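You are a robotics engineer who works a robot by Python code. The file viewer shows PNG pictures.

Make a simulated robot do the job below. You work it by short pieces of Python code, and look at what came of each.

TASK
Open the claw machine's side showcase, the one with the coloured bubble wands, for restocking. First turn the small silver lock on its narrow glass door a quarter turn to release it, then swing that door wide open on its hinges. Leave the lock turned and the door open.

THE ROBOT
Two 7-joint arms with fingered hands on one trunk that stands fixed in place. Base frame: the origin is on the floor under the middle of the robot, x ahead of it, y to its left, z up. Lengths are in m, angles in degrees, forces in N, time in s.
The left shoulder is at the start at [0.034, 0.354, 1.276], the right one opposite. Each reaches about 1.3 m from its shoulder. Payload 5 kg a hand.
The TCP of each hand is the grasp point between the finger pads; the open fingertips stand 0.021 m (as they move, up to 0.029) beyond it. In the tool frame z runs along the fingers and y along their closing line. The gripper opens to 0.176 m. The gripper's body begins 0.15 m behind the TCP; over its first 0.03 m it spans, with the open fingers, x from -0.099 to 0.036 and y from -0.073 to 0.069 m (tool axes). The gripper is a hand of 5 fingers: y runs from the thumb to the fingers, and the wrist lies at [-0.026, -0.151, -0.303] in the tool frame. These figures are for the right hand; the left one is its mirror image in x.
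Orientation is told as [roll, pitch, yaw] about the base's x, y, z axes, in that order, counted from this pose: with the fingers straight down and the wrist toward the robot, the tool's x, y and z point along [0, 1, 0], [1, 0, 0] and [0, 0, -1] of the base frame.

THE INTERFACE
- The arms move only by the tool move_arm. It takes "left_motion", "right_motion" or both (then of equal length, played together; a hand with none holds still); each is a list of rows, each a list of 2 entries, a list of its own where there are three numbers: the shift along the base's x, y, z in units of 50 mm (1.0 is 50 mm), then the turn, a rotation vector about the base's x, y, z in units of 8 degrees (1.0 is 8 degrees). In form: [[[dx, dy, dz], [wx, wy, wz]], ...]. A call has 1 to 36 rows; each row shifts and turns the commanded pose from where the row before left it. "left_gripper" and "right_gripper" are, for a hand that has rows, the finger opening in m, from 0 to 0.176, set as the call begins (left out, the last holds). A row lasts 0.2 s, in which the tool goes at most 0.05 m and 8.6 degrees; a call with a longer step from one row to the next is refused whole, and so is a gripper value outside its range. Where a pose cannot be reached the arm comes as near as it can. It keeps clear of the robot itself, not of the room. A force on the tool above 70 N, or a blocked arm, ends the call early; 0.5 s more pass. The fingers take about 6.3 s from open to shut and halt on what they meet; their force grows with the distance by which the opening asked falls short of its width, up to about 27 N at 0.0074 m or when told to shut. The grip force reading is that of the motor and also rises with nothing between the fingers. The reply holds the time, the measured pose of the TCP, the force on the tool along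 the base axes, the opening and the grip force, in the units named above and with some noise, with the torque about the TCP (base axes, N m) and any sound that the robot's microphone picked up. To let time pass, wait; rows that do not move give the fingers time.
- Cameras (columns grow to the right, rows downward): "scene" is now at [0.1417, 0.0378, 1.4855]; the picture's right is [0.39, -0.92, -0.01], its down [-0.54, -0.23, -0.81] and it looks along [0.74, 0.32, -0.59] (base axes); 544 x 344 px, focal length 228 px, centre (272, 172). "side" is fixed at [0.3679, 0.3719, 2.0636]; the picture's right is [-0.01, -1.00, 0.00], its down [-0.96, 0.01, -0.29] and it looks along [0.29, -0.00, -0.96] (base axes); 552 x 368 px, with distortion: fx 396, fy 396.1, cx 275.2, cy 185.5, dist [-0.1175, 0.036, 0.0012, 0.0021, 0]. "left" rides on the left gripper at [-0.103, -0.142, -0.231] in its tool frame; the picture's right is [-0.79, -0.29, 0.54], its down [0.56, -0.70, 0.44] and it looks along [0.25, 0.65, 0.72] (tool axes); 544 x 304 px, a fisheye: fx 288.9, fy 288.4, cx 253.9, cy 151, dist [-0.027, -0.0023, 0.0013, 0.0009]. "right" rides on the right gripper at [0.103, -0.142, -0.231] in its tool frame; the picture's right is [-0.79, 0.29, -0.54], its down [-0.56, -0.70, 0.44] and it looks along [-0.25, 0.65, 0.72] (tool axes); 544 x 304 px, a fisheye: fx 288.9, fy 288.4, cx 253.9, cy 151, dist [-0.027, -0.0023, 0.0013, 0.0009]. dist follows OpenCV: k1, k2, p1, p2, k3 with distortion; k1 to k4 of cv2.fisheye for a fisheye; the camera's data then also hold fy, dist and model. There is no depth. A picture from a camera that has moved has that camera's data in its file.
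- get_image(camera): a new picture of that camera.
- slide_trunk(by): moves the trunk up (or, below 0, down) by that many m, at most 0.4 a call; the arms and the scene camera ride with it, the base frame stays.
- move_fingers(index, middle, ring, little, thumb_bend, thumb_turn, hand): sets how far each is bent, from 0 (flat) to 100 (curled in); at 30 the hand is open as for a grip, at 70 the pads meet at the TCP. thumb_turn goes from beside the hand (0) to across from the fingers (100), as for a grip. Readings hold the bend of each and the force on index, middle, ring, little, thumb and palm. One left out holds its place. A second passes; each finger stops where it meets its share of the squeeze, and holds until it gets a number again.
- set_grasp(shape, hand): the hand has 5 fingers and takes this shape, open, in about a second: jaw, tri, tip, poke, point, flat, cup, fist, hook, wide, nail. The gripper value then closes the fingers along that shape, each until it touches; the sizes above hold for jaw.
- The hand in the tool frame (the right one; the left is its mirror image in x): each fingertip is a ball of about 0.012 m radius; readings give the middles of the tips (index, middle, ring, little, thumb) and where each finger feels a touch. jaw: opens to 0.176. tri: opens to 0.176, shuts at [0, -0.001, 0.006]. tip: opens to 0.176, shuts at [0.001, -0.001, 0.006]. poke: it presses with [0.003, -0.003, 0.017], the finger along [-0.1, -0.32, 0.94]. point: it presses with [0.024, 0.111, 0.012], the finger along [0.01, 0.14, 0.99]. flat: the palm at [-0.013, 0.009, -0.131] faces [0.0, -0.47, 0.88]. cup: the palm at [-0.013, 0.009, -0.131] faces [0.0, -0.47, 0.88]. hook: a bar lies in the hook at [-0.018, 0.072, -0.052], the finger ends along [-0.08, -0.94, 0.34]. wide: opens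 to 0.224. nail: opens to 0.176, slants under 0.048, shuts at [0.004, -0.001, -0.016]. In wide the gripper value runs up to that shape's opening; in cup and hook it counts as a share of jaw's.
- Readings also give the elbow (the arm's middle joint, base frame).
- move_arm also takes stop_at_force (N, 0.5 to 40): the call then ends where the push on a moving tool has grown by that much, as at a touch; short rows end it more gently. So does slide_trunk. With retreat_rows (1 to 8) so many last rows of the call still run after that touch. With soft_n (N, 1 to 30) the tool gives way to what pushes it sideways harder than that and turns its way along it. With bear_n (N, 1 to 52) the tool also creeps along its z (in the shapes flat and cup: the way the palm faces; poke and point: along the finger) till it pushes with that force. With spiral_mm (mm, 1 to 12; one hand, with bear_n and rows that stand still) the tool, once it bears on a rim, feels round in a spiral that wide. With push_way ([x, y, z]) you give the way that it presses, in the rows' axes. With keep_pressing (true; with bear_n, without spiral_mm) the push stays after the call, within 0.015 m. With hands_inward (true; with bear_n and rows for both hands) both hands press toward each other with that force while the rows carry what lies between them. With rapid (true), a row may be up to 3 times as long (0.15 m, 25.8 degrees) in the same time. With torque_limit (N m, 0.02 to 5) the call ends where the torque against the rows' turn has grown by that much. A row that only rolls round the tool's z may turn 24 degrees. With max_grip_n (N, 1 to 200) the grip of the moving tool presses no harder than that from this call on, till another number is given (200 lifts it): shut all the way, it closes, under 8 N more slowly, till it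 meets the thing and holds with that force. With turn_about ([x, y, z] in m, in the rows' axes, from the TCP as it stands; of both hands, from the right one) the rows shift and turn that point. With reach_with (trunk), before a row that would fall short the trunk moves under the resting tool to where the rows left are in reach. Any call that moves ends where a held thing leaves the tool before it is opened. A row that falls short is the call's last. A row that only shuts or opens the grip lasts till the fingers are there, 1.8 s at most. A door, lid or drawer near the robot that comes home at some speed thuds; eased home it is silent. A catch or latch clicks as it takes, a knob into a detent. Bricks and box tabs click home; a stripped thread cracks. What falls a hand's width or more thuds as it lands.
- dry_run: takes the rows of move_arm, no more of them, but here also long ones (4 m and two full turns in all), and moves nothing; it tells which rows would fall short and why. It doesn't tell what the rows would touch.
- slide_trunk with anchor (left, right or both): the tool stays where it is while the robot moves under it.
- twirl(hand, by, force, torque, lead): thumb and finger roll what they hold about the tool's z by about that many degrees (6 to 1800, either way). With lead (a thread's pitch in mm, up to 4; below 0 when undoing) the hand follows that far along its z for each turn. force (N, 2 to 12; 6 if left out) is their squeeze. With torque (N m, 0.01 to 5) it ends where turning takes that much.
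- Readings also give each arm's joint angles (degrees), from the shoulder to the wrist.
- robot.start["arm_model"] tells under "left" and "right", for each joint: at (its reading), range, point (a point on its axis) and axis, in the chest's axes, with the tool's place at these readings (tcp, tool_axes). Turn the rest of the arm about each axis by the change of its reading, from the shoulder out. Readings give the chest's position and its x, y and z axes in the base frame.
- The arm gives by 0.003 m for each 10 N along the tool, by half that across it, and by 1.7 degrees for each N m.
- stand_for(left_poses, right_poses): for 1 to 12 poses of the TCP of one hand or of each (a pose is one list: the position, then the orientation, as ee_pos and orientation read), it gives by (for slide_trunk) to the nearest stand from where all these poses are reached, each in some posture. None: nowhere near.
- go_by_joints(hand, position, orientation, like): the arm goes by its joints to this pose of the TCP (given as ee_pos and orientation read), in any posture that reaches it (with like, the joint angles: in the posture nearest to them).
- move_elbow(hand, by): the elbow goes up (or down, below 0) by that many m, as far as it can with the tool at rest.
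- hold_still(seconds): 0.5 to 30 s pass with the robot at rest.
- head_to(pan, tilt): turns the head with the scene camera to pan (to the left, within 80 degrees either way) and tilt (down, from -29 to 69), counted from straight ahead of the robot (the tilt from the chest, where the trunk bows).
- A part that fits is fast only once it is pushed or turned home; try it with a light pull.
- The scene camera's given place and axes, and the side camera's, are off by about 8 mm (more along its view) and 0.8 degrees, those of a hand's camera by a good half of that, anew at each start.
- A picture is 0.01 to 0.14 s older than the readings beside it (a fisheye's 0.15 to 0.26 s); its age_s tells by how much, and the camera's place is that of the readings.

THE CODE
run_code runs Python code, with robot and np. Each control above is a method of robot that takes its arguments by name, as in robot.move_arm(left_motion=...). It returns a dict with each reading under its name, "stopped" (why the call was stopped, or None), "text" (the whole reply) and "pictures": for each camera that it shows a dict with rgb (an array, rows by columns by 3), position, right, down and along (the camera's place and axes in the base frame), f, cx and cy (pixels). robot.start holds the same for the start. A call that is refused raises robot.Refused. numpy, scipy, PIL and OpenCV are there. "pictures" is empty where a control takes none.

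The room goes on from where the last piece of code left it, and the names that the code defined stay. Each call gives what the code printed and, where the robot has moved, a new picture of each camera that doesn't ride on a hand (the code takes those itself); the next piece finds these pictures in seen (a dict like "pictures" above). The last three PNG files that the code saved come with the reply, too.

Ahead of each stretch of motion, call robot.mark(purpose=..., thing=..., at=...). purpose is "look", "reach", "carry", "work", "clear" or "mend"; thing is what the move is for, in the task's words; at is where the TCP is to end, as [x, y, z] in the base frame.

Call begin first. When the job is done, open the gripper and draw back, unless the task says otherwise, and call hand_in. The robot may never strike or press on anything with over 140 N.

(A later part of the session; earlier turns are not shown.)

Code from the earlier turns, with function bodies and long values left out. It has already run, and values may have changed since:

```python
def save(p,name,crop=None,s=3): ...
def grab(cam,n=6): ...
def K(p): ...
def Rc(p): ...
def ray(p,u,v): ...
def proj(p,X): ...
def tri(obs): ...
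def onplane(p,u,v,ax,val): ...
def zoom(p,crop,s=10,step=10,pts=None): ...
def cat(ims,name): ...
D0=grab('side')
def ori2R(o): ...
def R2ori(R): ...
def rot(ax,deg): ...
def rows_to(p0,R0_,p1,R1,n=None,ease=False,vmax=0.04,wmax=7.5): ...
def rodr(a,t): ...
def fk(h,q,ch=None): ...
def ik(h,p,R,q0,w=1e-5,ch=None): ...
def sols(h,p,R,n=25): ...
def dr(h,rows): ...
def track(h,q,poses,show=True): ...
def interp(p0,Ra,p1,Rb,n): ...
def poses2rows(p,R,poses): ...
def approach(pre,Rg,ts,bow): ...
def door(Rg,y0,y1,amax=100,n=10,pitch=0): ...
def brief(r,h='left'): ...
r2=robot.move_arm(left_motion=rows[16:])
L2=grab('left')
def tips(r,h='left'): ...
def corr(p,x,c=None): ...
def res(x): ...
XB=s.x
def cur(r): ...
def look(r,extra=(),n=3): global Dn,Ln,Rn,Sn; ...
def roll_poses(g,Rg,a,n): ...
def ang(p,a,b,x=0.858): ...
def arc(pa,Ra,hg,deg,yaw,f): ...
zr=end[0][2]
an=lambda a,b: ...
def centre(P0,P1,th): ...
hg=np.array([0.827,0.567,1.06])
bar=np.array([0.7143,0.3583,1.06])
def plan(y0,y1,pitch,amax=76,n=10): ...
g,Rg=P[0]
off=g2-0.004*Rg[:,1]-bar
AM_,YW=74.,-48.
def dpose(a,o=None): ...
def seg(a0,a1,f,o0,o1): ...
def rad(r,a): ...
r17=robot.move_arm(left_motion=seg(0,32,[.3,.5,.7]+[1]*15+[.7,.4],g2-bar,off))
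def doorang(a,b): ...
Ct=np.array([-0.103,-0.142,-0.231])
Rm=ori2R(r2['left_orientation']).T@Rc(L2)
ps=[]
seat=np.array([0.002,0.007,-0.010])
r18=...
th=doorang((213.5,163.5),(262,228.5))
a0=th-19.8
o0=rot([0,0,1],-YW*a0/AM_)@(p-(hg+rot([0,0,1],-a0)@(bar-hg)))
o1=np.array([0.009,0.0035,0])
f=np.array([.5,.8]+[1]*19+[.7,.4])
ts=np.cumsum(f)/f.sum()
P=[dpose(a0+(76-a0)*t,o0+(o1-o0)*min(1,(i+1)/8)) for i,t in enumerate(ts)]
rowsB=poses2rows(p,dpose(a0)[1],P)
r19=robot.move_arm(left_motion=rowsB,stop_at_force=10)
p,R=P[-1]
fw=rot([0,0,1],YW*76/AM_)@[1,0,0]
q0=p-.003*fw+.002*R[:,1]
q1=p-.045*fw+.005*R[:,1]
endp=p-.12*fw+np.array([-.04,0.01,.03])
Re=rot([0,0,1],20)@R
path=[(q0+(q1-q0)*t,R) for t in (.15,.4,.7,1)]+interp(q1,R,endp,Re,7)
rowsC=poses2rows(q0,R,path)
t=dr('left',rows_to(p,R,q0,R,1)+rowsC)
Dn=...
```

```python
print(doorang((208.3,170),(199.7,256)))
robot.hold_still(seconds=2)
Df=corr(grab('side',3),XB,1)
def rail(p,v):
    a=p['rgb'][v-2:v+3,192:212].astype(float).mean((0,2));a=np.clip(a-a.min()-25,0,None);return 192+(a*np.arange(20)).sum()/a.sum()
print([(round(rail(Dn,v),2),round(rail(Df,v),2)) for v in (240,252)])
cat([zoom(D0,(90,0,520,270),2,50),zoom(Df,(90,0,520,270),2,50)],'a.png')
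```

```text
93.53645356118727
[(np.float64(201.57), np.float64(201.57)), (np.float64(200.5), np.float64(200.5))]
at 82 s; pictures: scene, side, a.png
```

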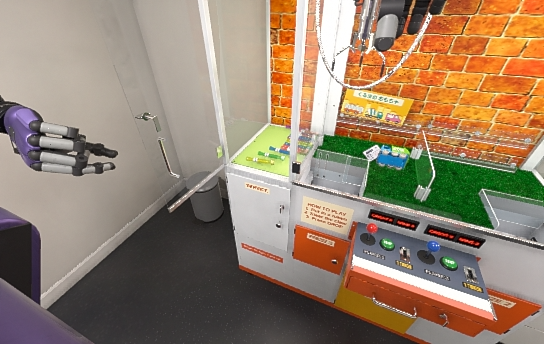

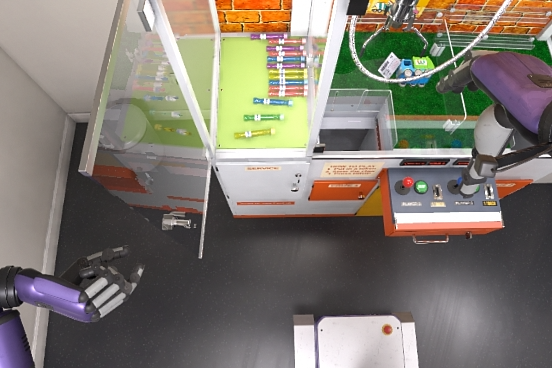

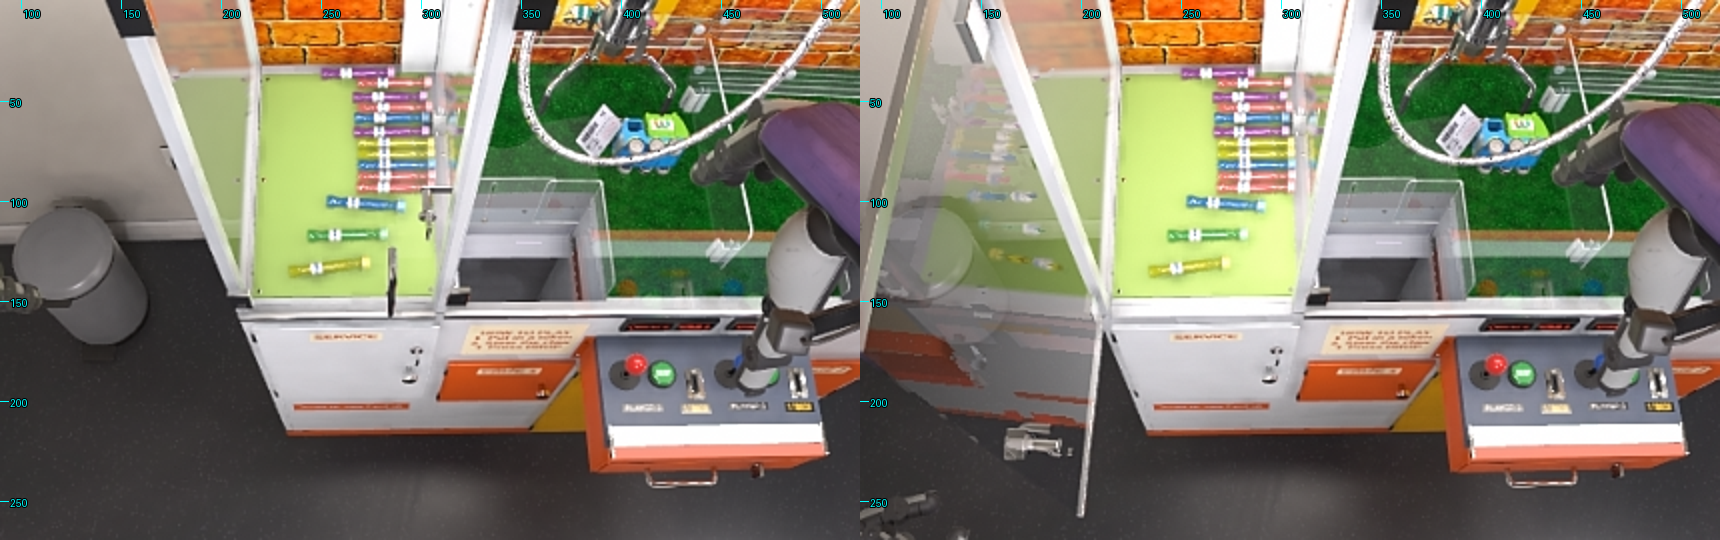

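Request:
hand_in()

```text
Handed in.
```

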